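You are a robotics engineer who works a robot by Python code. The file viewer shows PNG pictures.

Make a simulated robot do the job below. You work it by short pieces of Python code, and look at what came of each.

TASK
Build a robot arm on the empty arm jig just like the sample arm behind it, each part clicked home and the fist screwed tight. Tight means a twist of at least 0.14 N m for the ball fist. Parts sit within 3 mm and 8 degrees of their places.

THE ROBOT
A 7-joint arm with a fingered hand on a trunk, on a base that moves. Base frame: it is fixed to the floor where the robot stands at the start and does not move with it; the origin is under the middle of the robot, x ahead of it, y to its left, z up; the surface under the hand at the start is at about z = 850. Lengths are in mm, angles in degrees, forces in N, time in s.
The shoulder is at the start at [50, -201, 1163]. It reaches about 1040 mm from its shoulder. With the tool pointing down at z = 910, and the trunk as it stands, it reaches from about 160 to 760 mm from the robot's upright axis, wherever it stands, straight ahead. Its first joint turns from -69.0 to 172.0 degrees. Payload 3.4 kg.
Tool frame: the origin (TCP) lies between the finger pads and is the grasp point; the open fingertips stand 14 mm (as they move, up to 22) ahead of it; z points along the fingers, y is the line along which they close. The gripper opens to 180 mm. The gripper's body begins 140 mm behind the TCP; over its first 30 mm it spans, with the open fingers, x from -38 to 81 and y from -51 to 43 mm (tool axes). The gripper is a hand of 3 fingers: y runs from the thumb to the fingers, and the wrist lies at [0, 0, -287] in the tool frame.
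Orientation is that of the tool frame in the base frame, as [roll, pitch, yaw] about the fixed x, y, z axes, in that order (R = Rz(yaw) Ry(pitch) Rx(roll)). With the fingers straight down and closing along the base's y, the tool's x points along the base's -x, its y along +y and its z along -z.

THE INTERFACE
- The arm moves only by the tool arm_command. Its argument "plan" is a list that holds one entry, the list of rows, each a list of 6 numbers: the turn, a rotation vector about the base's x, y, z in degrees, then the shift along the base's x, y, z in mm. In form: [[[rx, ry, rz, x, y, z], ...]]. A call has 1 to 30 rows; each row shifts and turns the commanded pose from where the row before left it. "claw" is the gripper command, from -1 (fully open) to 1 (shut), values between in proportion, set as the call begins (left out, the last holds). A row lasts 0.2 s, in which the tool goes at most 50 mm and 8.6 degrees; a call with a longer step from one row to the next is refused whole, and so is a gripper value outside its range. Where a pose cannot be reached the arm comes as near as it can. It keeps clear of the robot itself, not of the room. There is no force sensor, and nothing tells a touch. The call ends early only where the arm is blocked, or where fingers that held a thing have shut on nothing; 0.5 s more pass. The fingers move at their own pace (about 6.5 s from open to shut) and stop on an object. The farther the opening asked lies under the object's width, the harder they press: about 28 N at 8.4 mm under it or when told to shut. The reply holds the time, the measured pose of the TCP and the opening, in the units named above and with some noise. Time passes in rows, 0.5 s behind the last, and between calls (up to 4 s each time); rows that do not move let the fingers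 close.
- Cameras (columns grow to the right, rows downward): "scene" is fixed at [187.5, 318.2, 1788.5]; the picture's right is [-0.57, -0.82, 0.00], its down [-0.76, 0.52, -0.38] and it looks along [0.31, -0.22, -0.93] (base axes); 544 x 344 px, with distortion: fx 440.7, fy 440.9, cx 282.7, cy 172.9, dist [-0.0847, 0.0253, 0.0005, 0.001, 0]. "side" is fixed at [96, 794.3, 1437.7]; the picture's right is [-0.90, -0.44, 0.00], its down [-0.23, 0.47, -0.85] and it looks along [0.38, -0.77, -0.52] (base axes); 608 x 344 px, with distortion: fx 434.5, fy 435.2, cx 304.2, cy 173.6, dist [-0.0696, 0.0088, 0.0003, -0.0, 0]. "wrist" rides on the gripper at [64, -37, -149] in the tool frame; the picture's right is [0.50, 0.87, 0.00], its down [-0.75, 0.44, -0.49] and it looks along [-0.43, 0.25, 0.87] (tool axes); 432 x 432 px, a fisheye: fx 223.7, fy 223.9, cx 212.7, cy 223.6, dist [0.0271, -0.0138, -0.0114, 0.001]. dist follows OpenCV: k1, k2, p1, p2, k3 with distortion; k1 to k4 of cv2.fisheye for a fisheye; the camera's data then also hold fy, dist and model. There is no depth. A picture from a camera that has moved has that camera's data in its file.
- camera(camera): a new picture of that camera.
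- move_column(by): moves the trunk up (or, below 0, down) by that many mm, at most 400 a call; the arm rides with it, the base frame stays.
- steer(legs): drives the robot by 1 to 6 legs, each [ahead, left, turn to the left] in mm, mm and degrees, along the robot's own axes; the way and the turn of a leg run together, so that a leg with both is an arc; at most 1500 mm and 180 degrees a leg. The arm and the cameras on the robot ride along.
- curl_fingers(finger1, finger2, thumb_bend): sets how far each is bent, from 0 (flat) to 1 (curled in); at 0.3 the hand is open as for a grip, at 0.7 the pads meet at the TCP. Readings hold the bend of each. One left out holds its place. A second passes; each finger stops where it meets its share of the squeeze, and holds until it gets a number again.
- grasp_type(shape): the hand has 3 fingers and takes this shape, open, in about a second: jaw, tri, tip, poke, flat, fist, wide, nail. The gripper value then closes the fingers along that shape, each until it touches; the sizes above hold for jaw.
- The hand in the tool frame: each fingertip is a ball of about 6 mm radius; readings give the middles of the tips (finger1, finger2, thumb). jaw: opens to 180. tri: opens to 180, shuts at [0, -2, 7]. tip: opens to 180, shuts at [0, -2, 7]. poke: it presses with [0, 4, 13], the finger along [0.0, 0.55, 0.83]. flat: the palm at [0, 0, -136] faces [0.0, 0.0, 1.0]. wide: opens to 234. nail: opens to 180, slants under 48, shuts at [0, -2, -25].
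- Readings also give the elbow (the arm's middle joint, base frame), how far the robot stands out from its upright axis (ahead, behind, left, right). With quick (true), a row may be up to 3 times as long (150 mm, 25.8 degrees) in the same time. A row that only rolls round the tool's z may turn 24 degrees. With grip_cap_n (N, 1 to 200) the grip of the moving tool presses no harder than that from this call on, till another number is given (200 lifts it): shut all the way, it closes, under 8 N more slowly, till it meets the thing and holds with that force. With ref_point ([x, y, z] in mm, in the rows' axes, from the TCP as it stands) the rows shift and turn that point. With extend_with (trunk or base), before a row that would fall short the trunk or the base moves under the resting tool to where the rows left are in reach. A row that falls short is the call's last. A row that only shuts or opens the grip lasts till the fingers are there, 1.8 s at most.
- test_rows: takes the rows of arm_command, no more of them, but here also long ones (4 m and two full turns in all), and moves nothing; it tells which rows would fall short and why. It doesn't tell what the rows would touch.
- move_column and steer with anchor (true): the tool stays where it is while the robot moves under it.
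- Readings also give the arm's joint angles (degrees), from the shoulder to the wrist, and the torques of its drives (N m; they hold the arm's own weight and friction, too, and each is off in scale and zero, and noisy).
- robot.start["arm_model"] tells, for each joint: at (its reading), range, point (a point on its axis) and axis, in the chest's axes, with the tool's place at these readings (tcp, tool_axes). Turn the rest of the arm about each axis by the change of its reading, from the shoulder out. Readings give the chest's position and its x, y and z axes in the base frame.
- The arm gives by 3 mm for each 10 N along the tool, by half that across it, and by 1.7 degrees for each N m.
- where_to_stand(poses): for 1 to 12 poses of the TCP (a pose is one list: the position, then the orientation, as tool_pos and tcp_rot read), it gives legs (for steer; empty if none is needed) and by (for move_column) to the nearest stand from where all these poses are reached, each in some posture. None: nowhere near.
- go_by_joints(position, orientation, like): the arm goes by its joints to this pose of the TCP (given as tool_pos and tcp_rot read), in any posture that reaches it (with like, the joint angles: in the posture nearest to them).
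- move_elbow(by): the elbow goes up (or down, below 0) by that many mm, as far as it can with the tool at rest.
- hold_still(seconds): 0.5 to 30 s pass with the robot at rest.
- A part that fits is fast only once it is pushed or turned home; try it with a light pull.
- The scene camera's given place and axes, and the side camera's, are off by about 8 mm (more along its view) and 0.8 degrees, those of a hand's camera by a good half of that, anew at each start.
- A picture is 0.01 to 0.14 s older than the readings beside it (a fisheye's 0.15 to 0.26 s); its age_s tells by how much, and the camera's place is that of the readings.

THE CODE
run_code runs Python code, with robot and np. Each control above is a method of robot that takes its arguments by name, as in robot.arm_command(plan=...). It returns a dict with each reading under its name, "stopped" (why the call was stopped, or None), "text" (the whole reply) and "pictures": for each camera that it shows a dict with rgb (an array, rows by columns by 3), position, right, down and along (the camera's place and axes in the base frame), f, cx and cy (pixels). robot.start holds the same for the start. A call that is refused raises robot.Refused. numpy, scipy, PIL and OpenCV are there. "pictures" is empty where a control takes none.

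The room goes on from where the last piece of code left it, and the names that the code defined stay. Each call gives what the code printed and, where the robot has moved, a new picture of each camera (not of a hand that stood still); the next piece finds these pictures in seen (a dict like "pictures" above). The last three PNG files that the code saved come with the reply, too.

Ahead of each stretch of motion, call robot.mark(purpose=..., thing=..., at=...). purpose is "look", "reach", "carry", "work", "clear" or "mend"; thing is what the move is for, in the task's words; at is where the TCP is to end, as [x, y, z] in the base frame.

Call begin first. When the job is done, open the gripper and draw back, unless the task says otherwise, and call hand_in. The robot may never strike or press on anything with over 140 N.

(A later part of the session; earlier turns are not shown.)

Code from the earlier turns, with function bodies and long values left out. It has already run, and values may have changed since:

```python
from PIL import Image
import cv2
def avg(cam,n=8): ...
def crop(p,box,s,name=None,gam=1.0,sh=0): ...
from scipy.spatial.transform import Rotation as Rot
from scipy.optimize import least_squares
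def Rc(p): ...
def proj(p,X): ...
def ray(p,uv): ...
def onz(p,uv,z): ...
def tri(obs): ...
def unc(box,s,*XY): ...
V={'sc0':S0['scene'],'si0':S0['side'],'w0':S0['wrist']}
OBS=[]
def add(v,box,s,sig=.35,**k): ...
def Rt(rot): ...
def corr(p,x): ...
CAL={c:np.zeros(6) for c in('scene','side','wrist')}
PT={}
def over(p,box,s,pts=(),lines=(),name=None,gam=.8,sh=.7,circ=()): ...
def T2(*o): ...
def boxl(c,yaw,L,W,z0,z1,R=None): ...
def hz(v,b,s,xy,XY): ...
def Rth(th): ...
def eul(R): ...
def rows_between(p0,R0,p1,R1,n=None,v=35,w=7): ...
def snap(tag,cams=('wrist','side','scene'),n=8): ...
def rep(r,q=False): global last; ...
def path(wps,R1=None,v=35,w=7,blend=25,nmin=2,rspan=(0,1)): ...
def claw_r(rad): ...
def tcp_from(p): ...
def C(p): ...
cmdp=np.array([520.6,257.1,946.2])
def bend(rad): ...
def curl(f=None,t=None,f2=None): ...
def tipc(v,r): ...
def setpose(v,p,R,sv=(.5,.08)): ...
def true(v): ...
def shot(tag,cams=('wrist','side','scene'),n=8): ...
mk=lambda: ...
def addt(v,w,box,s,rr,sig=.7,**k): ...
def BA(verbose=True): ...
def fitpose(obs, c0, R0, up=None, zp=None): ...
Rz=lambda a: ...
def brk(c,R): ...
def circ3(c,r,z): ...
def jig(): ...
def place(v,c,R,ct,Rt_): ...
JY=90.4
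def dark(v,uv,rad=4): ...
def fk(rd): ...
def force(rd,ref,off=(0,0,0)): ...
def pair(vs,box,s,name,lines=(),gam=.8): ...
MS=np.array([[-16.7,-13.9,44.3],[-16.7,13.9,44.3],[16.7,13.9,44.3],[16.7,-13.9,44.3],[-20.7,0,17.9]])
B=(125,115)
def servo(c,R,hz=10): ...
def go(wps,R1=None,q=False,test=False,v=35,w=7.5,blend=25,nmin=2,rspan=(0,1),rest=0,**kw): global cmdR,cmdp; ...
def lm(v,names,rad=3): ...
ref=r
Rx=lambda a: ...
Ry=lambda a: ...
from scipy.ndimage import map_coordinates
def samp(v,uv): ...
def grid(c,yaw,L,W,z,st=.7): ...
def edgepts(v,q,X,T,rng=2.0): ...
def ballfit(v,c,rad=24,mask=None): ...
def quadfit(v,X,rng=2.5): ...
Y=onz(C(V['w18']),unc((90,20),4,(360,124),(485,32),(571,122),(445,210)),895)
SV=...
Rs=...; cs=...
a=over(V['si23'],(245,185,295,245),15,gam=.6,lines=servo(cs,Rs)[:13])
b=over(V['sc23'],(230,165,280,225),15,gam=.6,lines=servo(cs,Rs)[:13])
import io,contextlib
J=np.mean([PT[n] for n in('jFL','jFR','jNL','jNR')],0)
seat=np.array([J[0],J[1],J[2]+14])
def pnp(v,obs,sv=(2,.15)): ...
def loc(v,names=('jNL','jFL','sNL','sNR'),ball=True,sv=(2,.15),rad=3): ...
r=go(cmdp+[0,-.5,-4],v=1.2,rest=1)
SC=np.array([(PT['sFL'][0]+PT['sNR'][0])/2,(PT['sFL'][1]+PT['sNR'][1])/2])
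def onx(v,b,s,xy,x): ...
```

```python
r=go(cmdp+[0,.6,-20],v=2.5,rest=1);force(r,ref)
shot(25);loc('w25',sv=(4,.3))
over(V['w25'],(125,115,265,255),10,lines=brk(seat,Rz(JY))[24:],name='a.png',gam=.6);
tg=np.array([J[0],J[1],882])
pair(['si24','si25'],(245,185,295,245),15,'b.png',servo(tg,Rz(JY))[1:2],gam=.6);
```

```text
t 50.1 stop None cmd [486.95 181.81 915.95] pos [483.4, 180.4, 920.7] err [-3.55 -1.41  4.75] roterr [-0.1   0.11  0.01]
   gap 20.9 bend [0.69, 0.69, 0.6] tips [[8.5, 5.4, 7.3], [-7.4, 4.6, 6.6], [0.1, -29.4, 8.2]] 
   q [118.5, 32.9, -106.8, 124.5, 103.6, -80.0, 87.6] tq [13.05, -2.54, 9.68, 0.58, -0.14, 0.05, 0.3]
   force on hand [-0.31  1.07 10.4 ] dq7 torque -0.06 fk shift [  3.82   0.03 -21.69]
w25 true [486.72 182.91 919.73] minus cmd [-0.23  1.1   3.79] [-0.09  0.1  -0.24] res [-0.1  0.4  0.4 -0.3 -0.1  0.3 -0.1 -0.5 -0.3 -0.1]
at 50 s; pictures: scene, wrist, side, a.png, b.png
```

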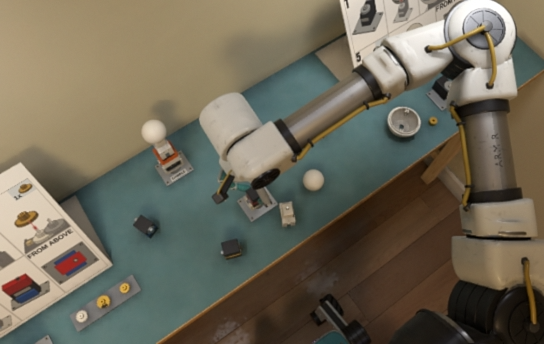

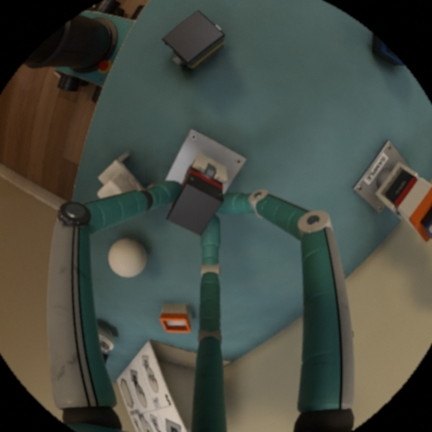

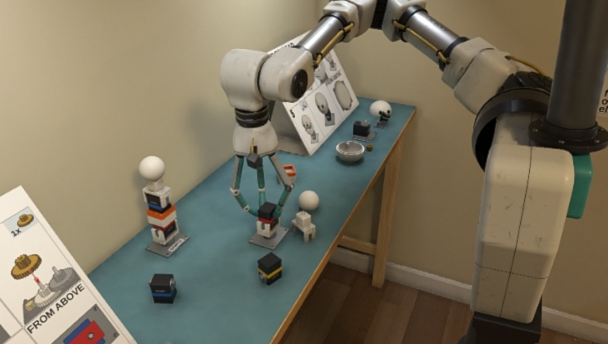

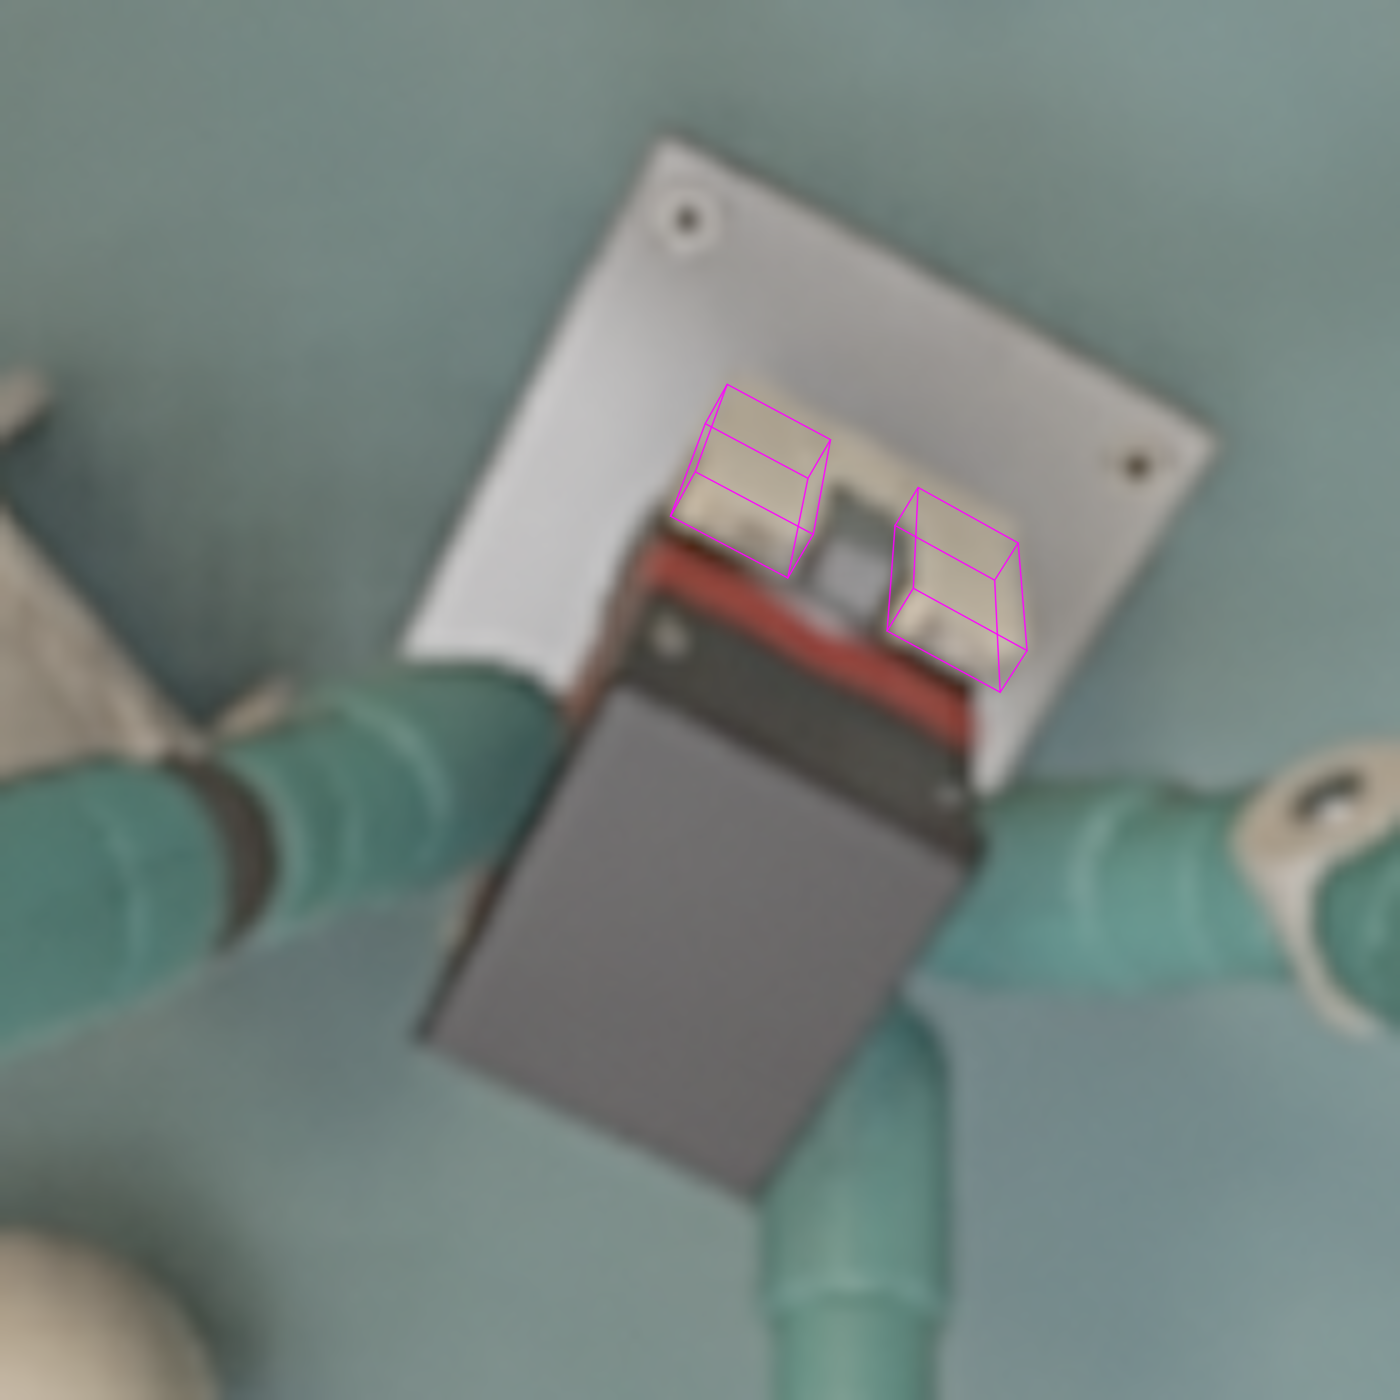

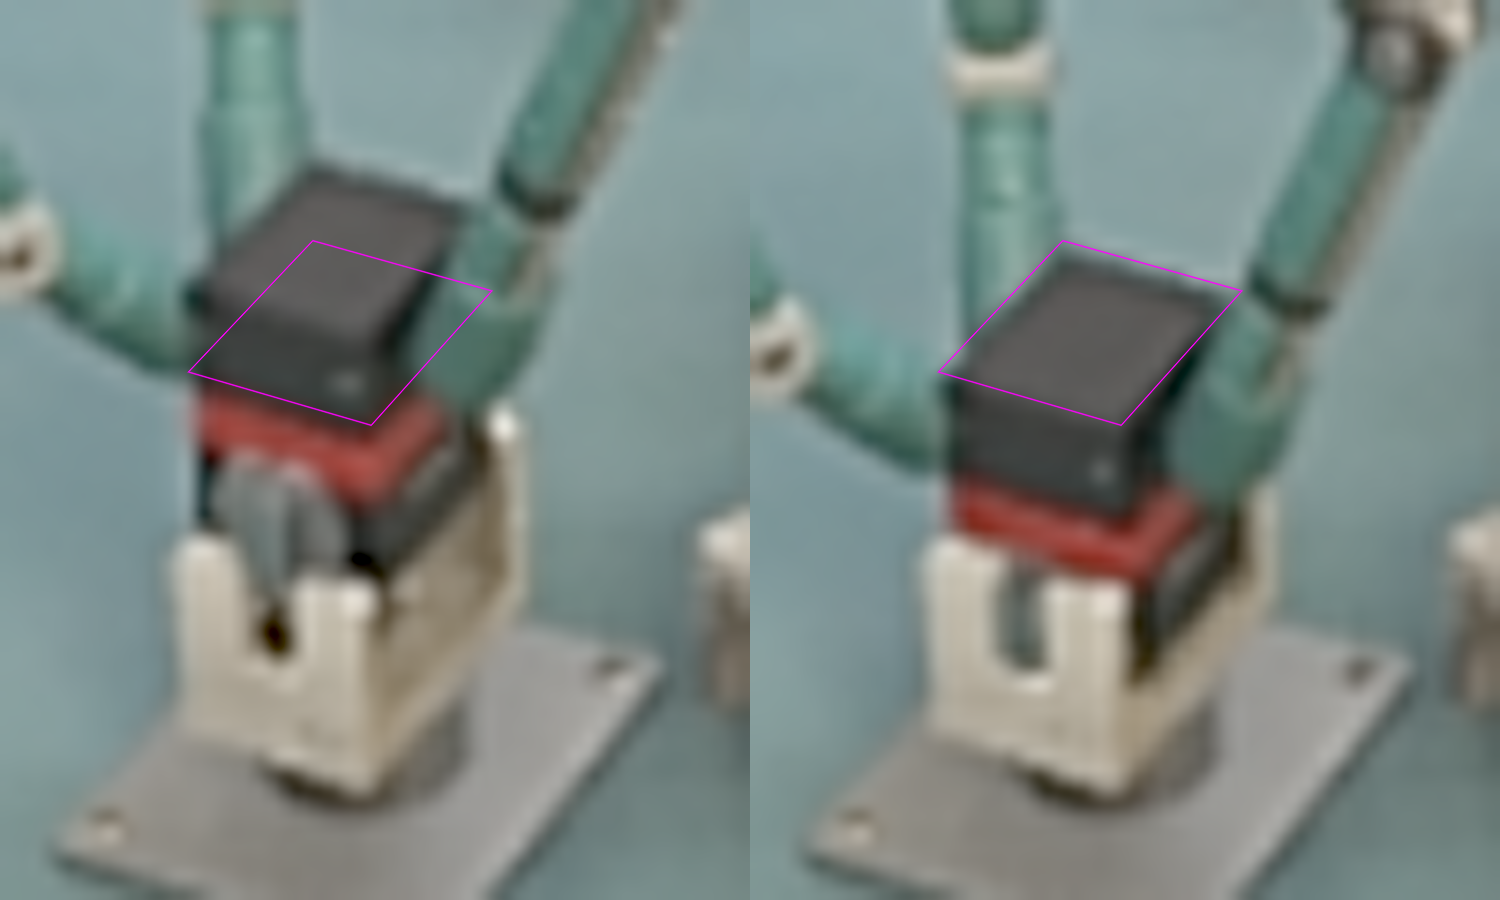

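```python
robot.mark(purpose='work',thing='press the red servo home and check with a light pull',at=[487,181.8,924])
r=go(cmdp+[0,0,-4],v=2);force(r,ref)
shot(26);loc('w26',sv=(6,.3),rad=4)
r=go([cmdp[0],cmdp[1],924.8],v=4,rest=1);force(r,ref)
shot(27);loc('w27',sv=(4,.3))
pair(['si26','si27'],(245,185,295,245),15,'b.png',servo(tg,Rz(JY))[1:2],gam=.6);pair(['w26','w27'],(160,140,245,240),9,'a.png',gam=.6)
```

```text
t 50.7 stop None cmd [486.95 181.81 911.95] pos [483.4, 180.6, 920.2] err [-3.55 -1.21  8.25] roterr [-0.1   0.11  0.01]
   gap 20.9 bend [0.69, 0.69, 0.6] tips [[8.5, 5.4, 7.3], [-7.4, 4.6, 6.6], [0.1, -29.4, 8.2]] 
   q [118.3, 32.9, -106.8, 124.4, 103.5, -80.0, 87.6] tq [10.53, -3.47, 7.93, 1.39, 0.16, 0.67, 0.33]
   force on hand [-0.64 -0.65 16.9 ] dq7 torque -0.03 fk shift [  4.3   0.  -22.7]
w26 true [486.79 182.87 919.14] minus cmd [-0.16  1.06  7.19] [-0.13  0.06 -0.23] res [ 0.1 -0.1  0.1  0.2 -0.1  0.1 -0.  -0.5 -0.2 -0. ]
t 52.1 stop None cmd [486.95 181.81 924.8 ] pos [483.7, 180.3, 922.3] err [-3.25 -1.51 -2.5 ] roterr [-0.1   0.11 -0.09]
   gap 21.5 bend [0.68, 0.69, 0.61] tips [[9.0, 5.3, 7.3], [-8.0, 4.5, 7.7], [0.1, -29.4, 8.2]] 
   q [119.4, 32.9, -107.2, 124.9, 104.1, -79.7, 87.8] tq [21.2, -1.46, 14.6, -0.27, -0.84, -0.59, 0.33]
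   force on hand [ 1.28  2.26 -7.04] dq7 torque -0.03 fk shift [  1.3   -0.66 -19.77]
w27 true [486.66 182.42 920.96] minus cmd [-0.29  0.61 -3.84] [-0.08  0.13 -0.23] res [ 0.2  0.   0.1  0.2 -0.2 -0.3 -0.1 -0.6 -0.3 -0.1]
at 52 s; pictures: scene, wrist, side, b.png, a.png
```

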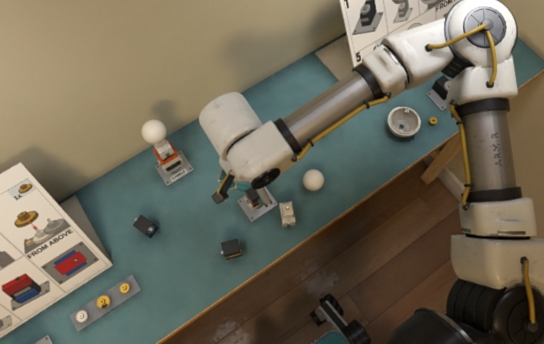

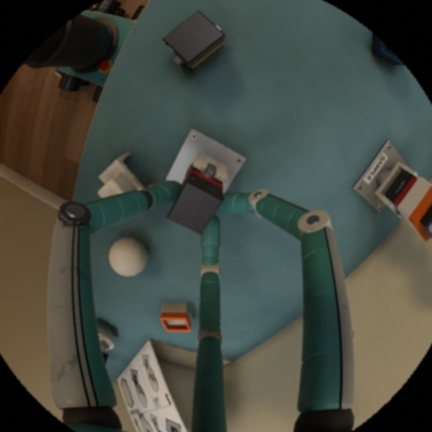

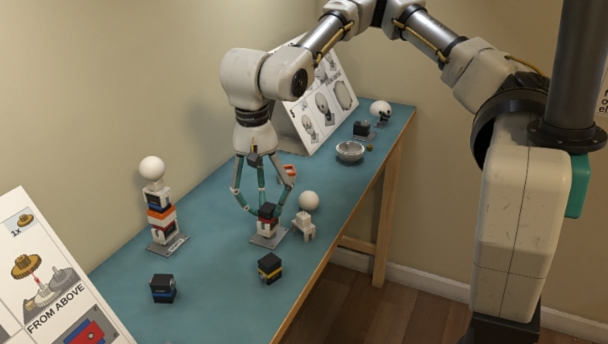

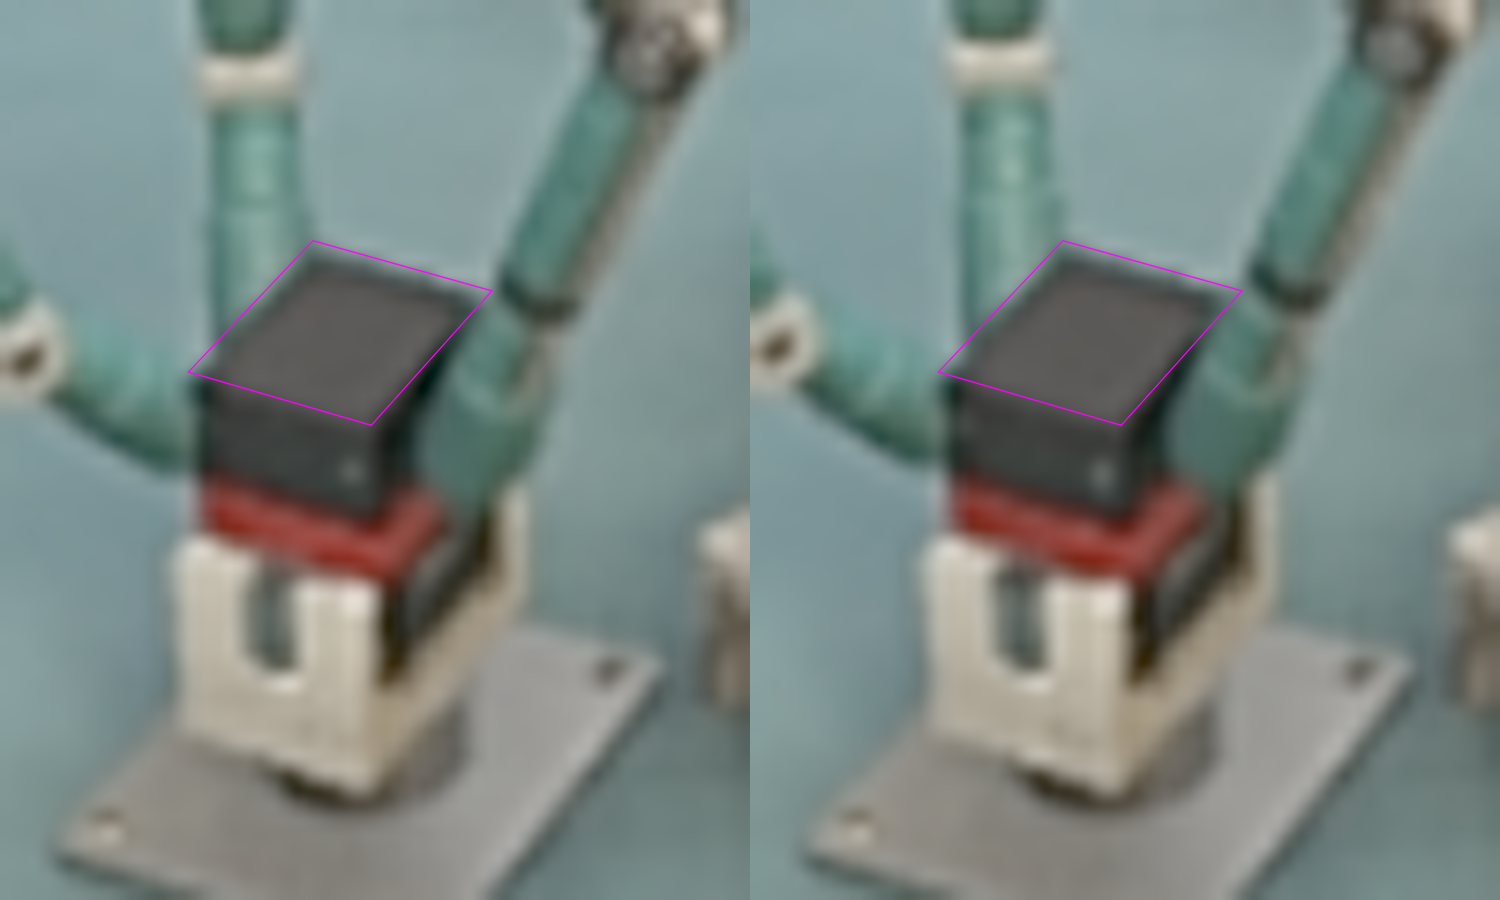

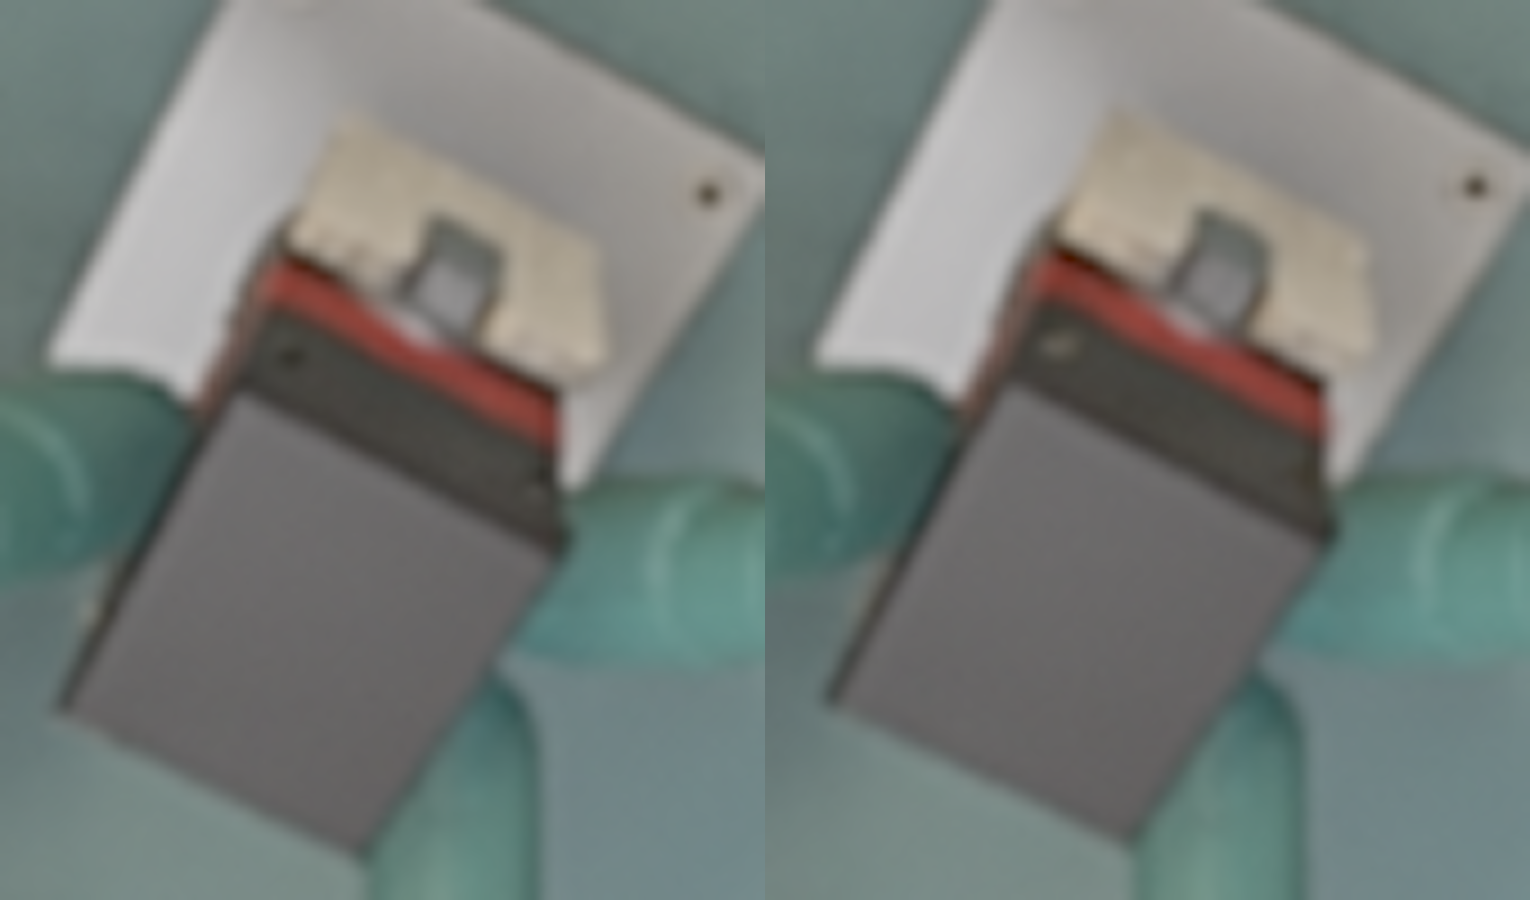

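```python
L4=np.array([T2(('si0',(215,155),10,a),('w0',(100,108),14,b))[0] for a,b in [((622,105),(900,603)),((783,88),(850,295)),((812,175),(1165,240)),((643,195),(1212,548))]]);cl=L4.mean(0);print(L4,cl)
robot.mark(purpose='clear',thing='red servo',at=[487,182,925])
r=curl(32,56)
shot(28);loc('w28')
u=lambda a:np.array([np.cos(np.radians(a)),np.sin(np.radians(a)),0])
p=cl+19.5*u(36.5);p[2]=902
robot.mark(purpose='reach',thing='orange and white link',at=[p[0],p[1],873])
r=go([[487,182,965],[p[0],p[1],950],p],Rth(36.5),v=30,blend=22,rspan=(.1,.85),rest=1)
shot(29)
over(V['w29'],(110,120,270,260),10,name='a.png',circ=tipc('w29',r),pts=L4);over(V['w28'],(150,140,245,245),12,name='b.png',gam=.6,lines=servo(np.array([J[0],J[1],880.6]),Rz(JY))[1:2]);
```

```text
[[579.6  -43.32 877.54]
 [544.62 -69.36 877.24]
 [517.57 -33.23 877.85]
 [552.31  -6.87 877.6 ]] [548.53 -38.2  877.56]
t 53.4 stop None cmd [486.95 181.81 924.8 ] pos [482.9, 180.3, 924.7] err [-4.05 -1.51 -0.1 ] roterr [-0.1   0.01 -0.08]
   gap 65.4 bend [0.58, 0.58, 0.47] tips [[29.4, 17.1, 7.4], [-28.9, 17.3, 7.0], [0.2, -57.7, 6.6]] 
   q [119.6, 32.9, -107.1, 124.7, 104.3, -79.8, 87.6] tq [18.55, -1.32, 13.5, -0.3, -0.72, -0.01, 0.27]
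w28 true [486.48 182.09 923.48] minus cmd [-0.47  0.28 -1.32] [-0.01  0.03 -0.21] res [ 0.3  0.2  0.1  0.1 -0.2 -0.  -0.3 -0.4 -0.5 -0.2]
t 56.4 stop None cmd [564.2 -26.6 902. ] pos [560.6, -27.8, 901.4] err [-3.6 -1.2 -0.6] roterr [0.02 0.14 0.  ]
   gap 65.4 bend [0.58, 0.58, 0.47] tips [[29.4, 17.1, 7.4], [-28.9, 17.3, 7.0], [0.2, -57.7, 6.6]] 
   q [114.9, 56.6, -109.1, 114.8, 98.0, -83.2, 19.7] tq [16.76, -3.96, 14.0, 0.99, -0.84, 0.13, 0.34]
at 56 s; pictures: scene, wrist, side, a.png, b.png
```

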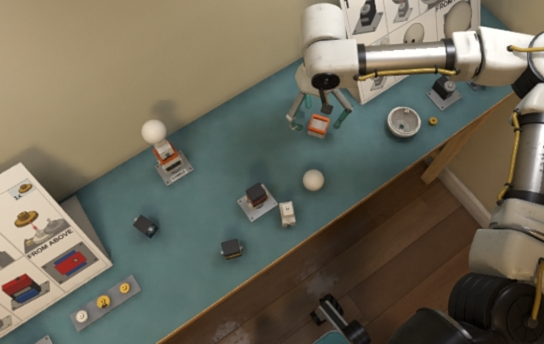

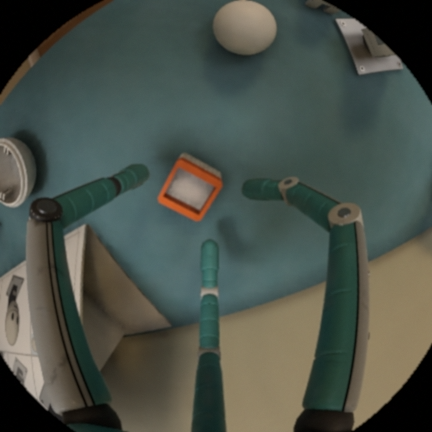

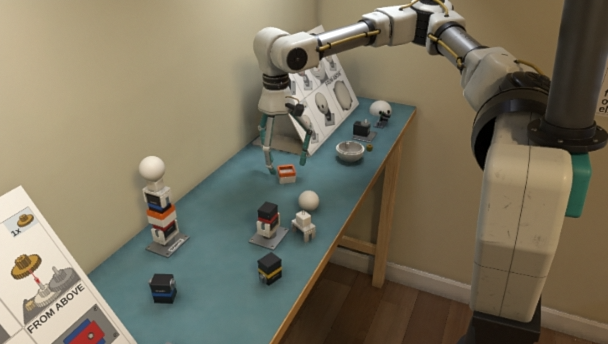

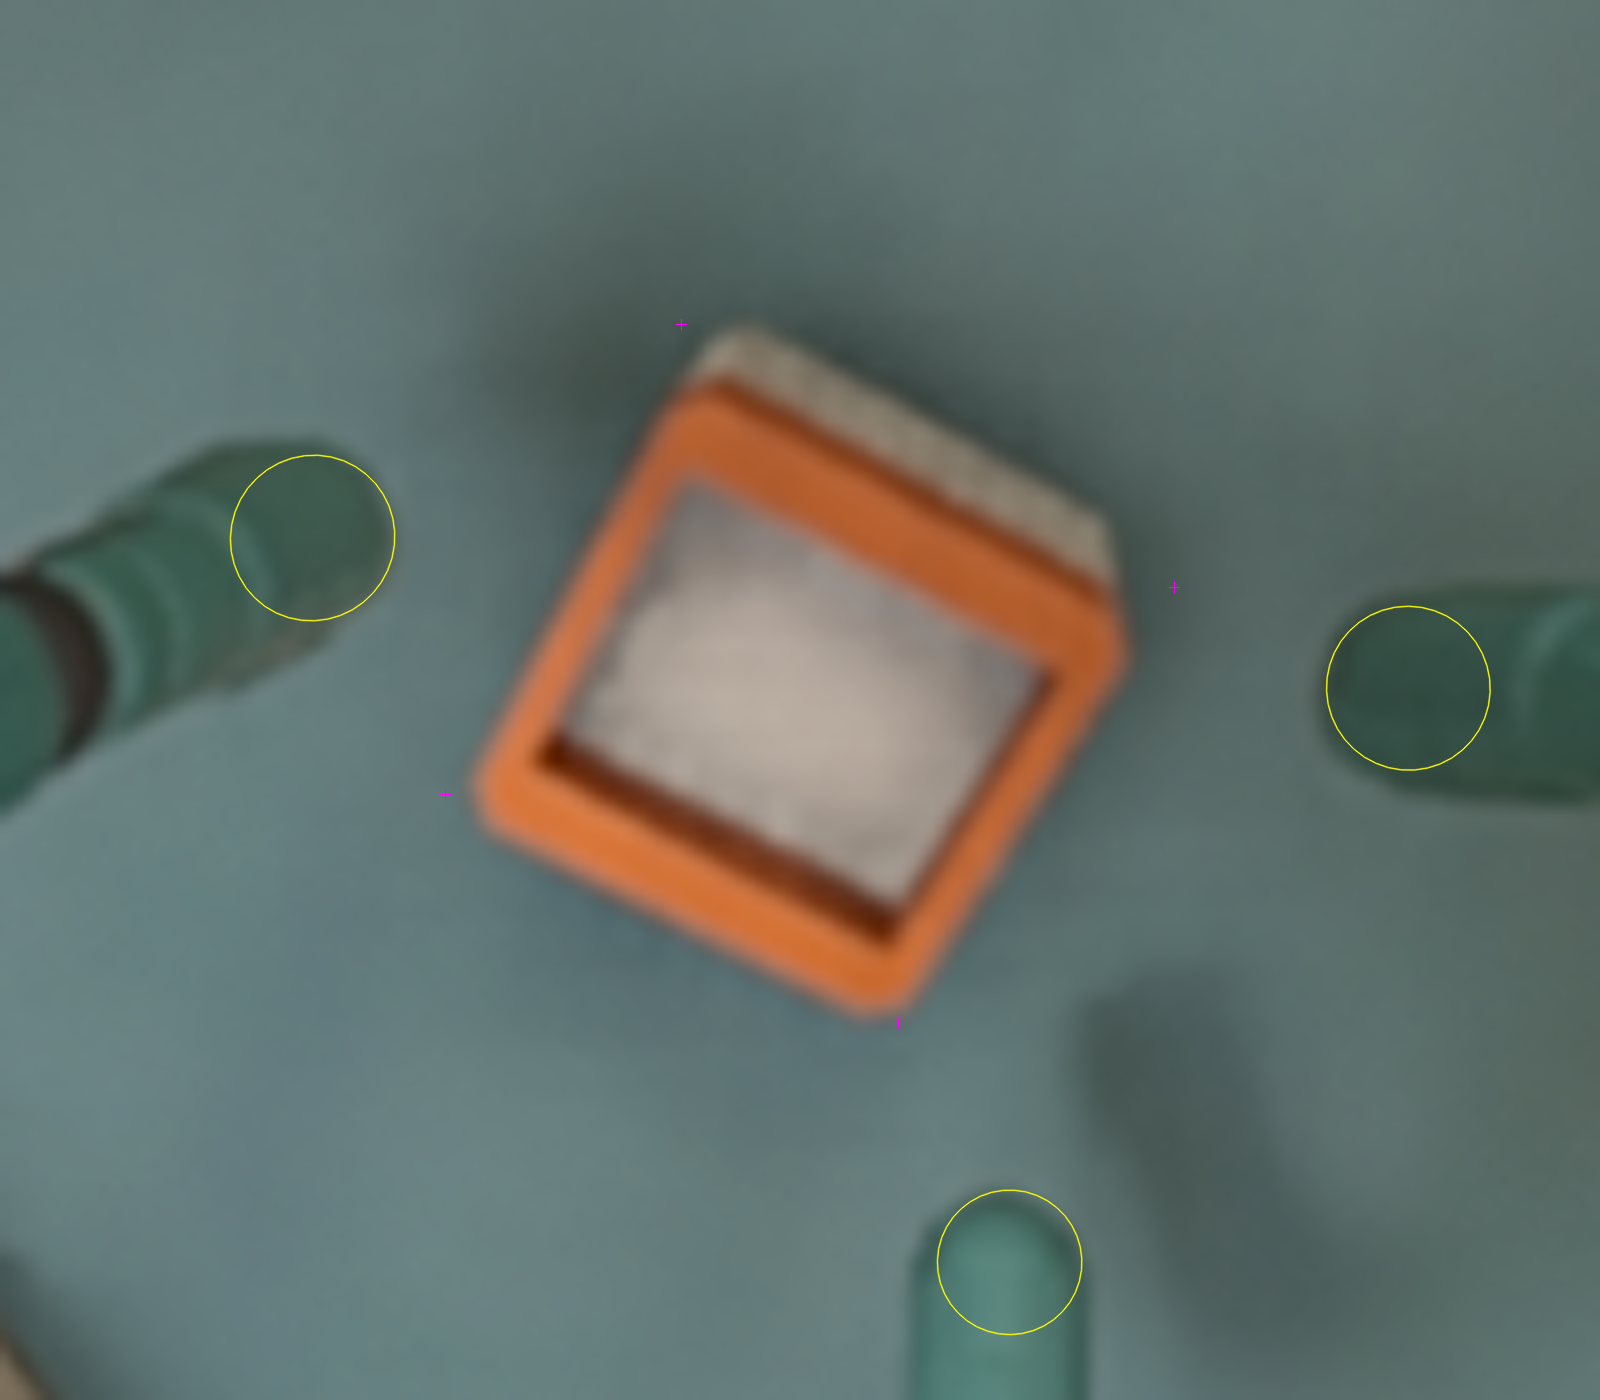

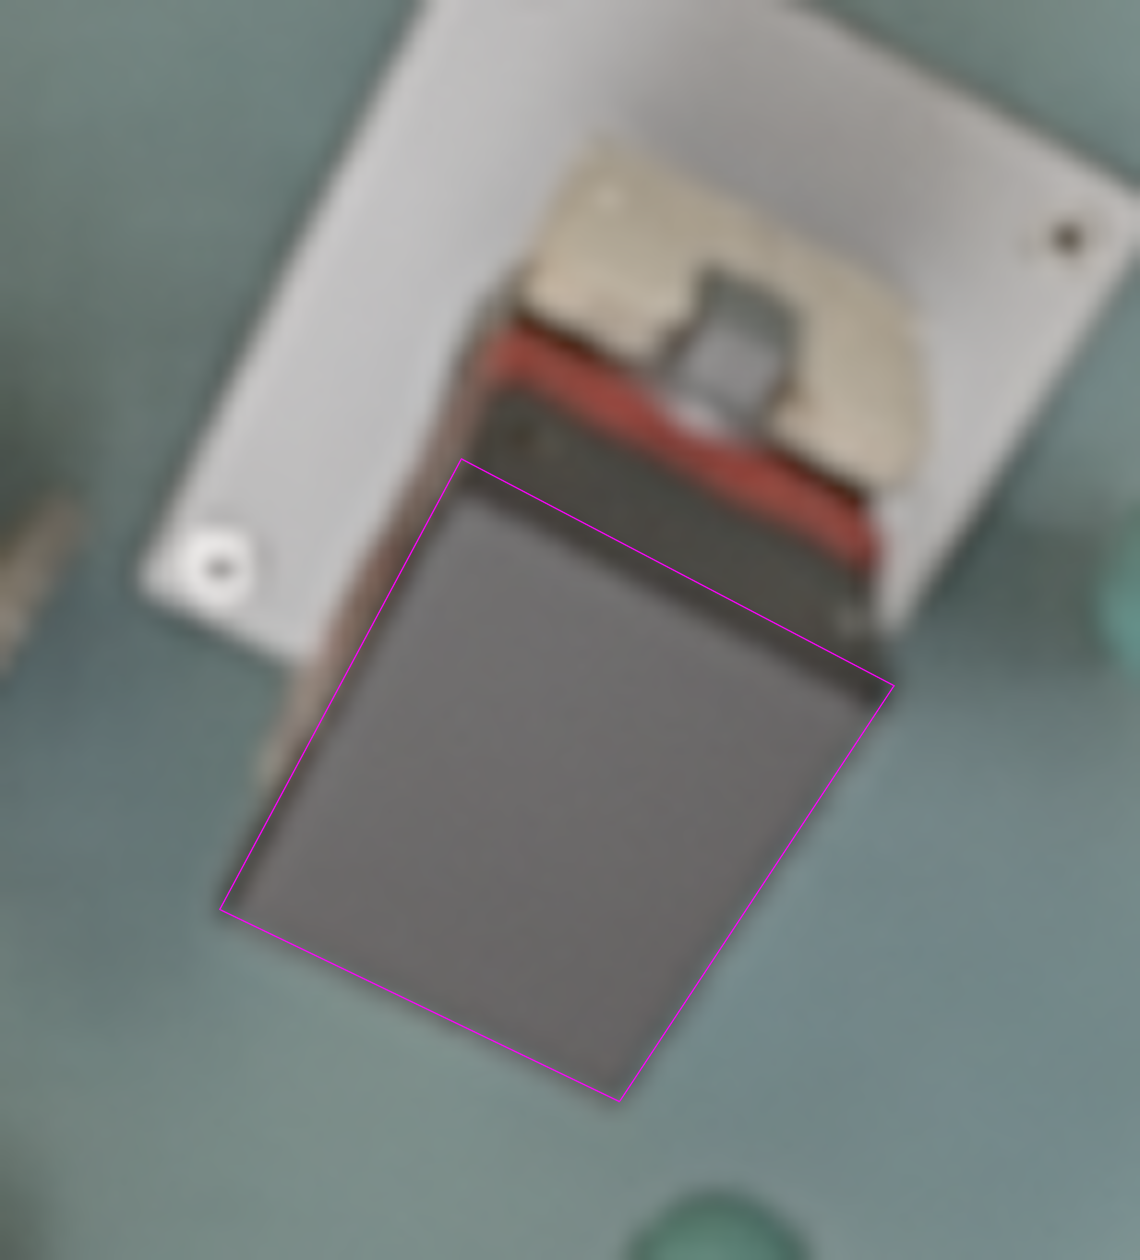

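```python
loc('w29',('jNR','jFR'))
q=C(V['w29']);a,b=true('w29');B=(110,120)
TZ=850.9
print((onz(q,unc(B,10,(688,470),(1062,672),(888,952),(530,765)),TZ+28)-a)@b)
def edgefit(views,c0,R0,par0,psig,up=None,zp=None,rng=2.,quiet=False,sg=.3):
    # views: {view: fn(par)-> list of (A,B) model segments}
    x=np.r_[c0,0,0,0,par0];t=np.linspace(.12,.88,10)[:,None]
    def pts(x,fn):
        R=Rot.from_rotvec(x[3:6],degrees=True).as_matrix()@R0;S=[(np.array(A,float),np.array(B_,float)) for A,B_ in fn(x[6:])]
        return np.vstack([A+t*(B_-A) for A,B_ in S])@R.T+x[:3],np.vstack([np.tile((B_-A)/np.linalg.norm(B_-A),(len(t),1)) for A,B_ in S])@R.T,R
    Q={v:C(V[v]) for v in views}
    for it in range(4):
        M={v:edgepts(v,Q[v],*pts(x,fn)[:2],rng if it<1 else 1.3) for v,fn in views.items()}
        def f(x):
            r=[]
            for v,fn in views.items():
                X,_,R=pts(x,fn);U,n,ok=M[v];r.append(((proj(Q[v],X)-U)*n).sum(1)*ok/sg/2)
            r.append((x[6:]-par0)/psig)
            if up:r.append(np.degrees(R[:2,2])/up)
            if zp:r.append([(x[2]-zp[0])/zp[1]])
            return np.concatenate(r)
        s=least_squares(f,x,loss='soft_l1');x=s.x
    R=Rot.from_rotvec(x[3:6],degrees=True).as_matrix()@R0;n=sum(len(M[v][0]) for v in M)
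    print('pos',x[:3],'yaw %.2f'%np.degrees(np.arctan2(R[1,0],R[0,0])),'lean',np.degrees(R[:2,2]),'par',x[6:],'sd',np.sqrt(np.diag(np.linalg.inv(s.jac.T@s.jac)))[:6],'\n  edge res px',(s.fun[:n].reshape(-1,10).mean(1)*sg*2).round(2),'ok',np.concatenate([M[v][2] for v in M]).reshape(-1,10).sum(1))
    return x[:3],R,x[6:]
def rect(L,W,z): 
    c=[(L,W,z),(-L,W,z),(-L,-W,z),(L,-W,z)];return [(c[i],c[(i+1)%4]) for i in range(4)]  # +y, -x, -y, +x sides
def linkE(p):
    o,il,iw,ob,fl,zo=p;O=rect(o,o,28);I=rect(il,iw,28)
    return [O[1],O[2],O[3],I[0],I[2],rect(ob,ob,0)[0],rect(il,iw,fl)[2],rect(il,iw,fl)[3],rect(o,o,zo)[0],I[1]]
cl,Rl,pl=edgefit({'w29':linkE},np.r_[onz(q,unc(B,10,(688,470),(1062,672),(888,952),(530,765)),TZ+28).mean(0)[:2],TZ],Rz(36.5),np.array([21,17.5,14.5,20.5,17,19]),2,up=.1,zp=(TZ,.05))
print((cl-a)@b)
segs=lambda fn,p,c,R:[np.array(s)@R.T+c for s in fn(p)]
over(V['w29'],(145,140,235,230),13,name='a.png',lines=segs(linkE,pl,cl,Rl));
lk=lambda c,R:boxl(c,0,2*pl[0],2*pl[0],0,28,R)+boxl(c,0,2*pl[1],2*pl[2],28,28,R)
Image.fromarray(np.hstack([over(V['w25'],(155,298,197,340),18,lines=lk(cl,Rl)),over(V['si0'],(266,152,308,194),18,lines=lk(cl,Rl))])).save('b.png')
```

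```text
w29 true [562.09 -25.81 902.1 ] minus cmd [-2.12  0.79  0.1 ] [-0.15  0.08 -0.19] res [-0.7 -1.5 -0.4  2.   0.7 -0.7]
[[ 12.62 -35.61  23.28]
 [ 12.65  -2.02  23.19]
 [-16.37  -1.89  23.23]
 [-16.05 -35.84  23.32]]
pos [548.06 -38.47 850.9 ] yaw 36.32 lean [-0.    0.01] par [20.7  17.07 14.48 20.34 18.66 19.92] sd [0.11 0.1  0.05 0.1  0.1  0.34] 
  edge res px [ 0.09 -0.19  0.05 -0.09  0.14  0.   -0.04  0.03  0.03 -0.02] ok [10 10 10 10 10 10 10 10 10 10]
[ -1.84 -18.66  51.25]
at 56 s; pictures: a.png, b.png
```

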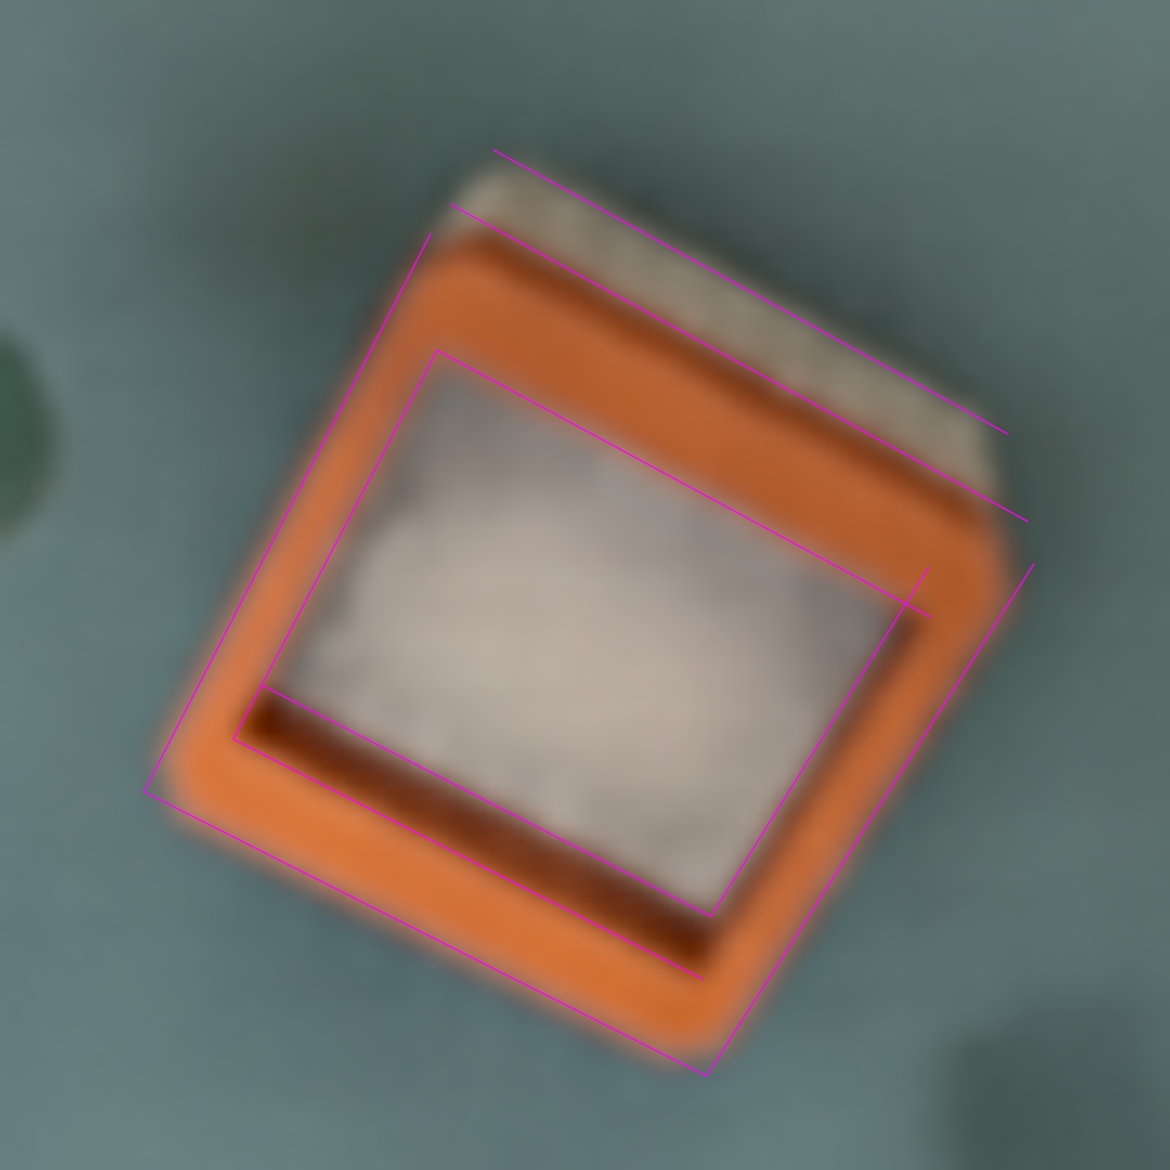

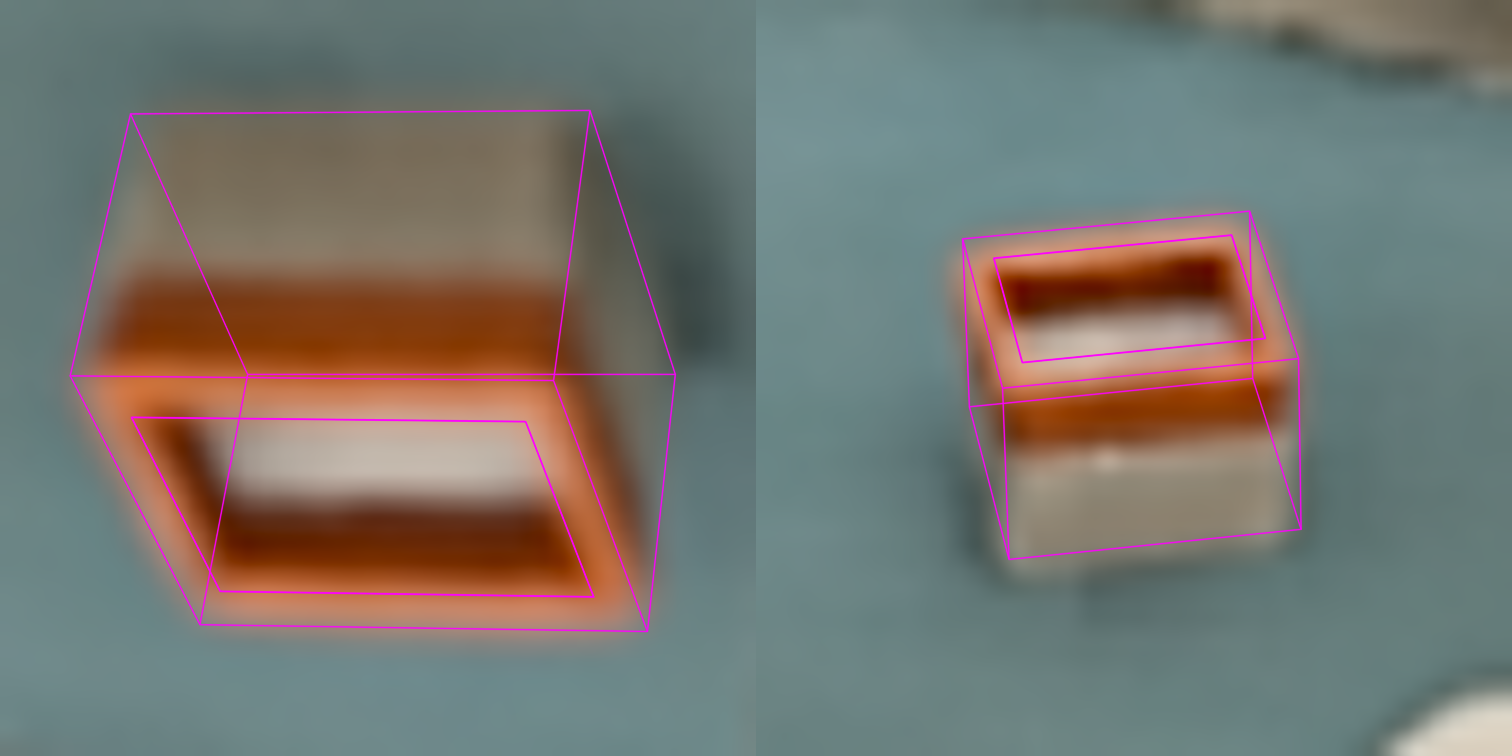

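```python
d=b@[-1.7,0,0]
r=go([cmdp[0]+d[0],cmdp[1]+d[1],872.5],Rth(36.4),v=6)
r=curl(14,47)
r=curl(None,31)
shot(30)
over(V['w30'],(130,130,260,250),11,name='a.png');over(V['si30'],(255,140,320,200),16,name='b.png');
```

```text
t 58.5 stop None cmd [565.21 -27.97 872.5 ] pos [561.4, -28.2, 870.8] err [-3.81 -0.23 -1.7 ] roterr [0.02 0.14 0.1 ]
   gap 65.4 bend [0.58, 0.58, 0.47] tips [[29.4, 17.1, 7.4], [-28.9, 17.3, 7.0], [0.2, -57.7, 6.6]] 
   q [111.8, 56.7, -110.0, 114.8, 95.1, -80.6, 19.9] tq [16.93, -3.45, 14.15, 1.33, -0.81, 0.11, 0.35]
t 59.4 stop None cmd [565.21 -27.97 872.5 ] pos [561.3, -28.3, 870.8] err [-3.91 -0.33 -1.7 ] roterr [0.02 0.14 0.1 ]
   gap 43.8 bend [0.66, 0.66, 0.51] tips [[13.4, 8.2, 7.2], [-13.2, 7.9, 8.2], [0.6, -48.7, 6.4]] 
   q [111.8, 56.7, -110.0, 114.8, 95.1, -80.6, 19.9] tq [17.5, -3.96, 14.13, 1.1, -0.75, 0.01, 0.31]
t 60.5 stop None cmd [565.21 -27.97 872.5 ] pos [561.4, -28.1, 871.1] err [-3.81 -0.13 -1.4 ] roterr [0.02 0.14 0.1 ]
   gap 34.8 bend [0.65, 0.65, 0.57] tips [[13.9, 11.2, 7.8], [-13.7, 11.2, 7.9], [0.0, -36.4, 8.4]] 
   q [111.8, 56.7, -110.0, 114.8, 95.1, -80.6, 19.8] tq [16.43, -4.32, 13.87, 0.85, -0.63, -0.11, 0.31]
at 61 s; pictures: scene, wrist, side, a.png, b.png
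```

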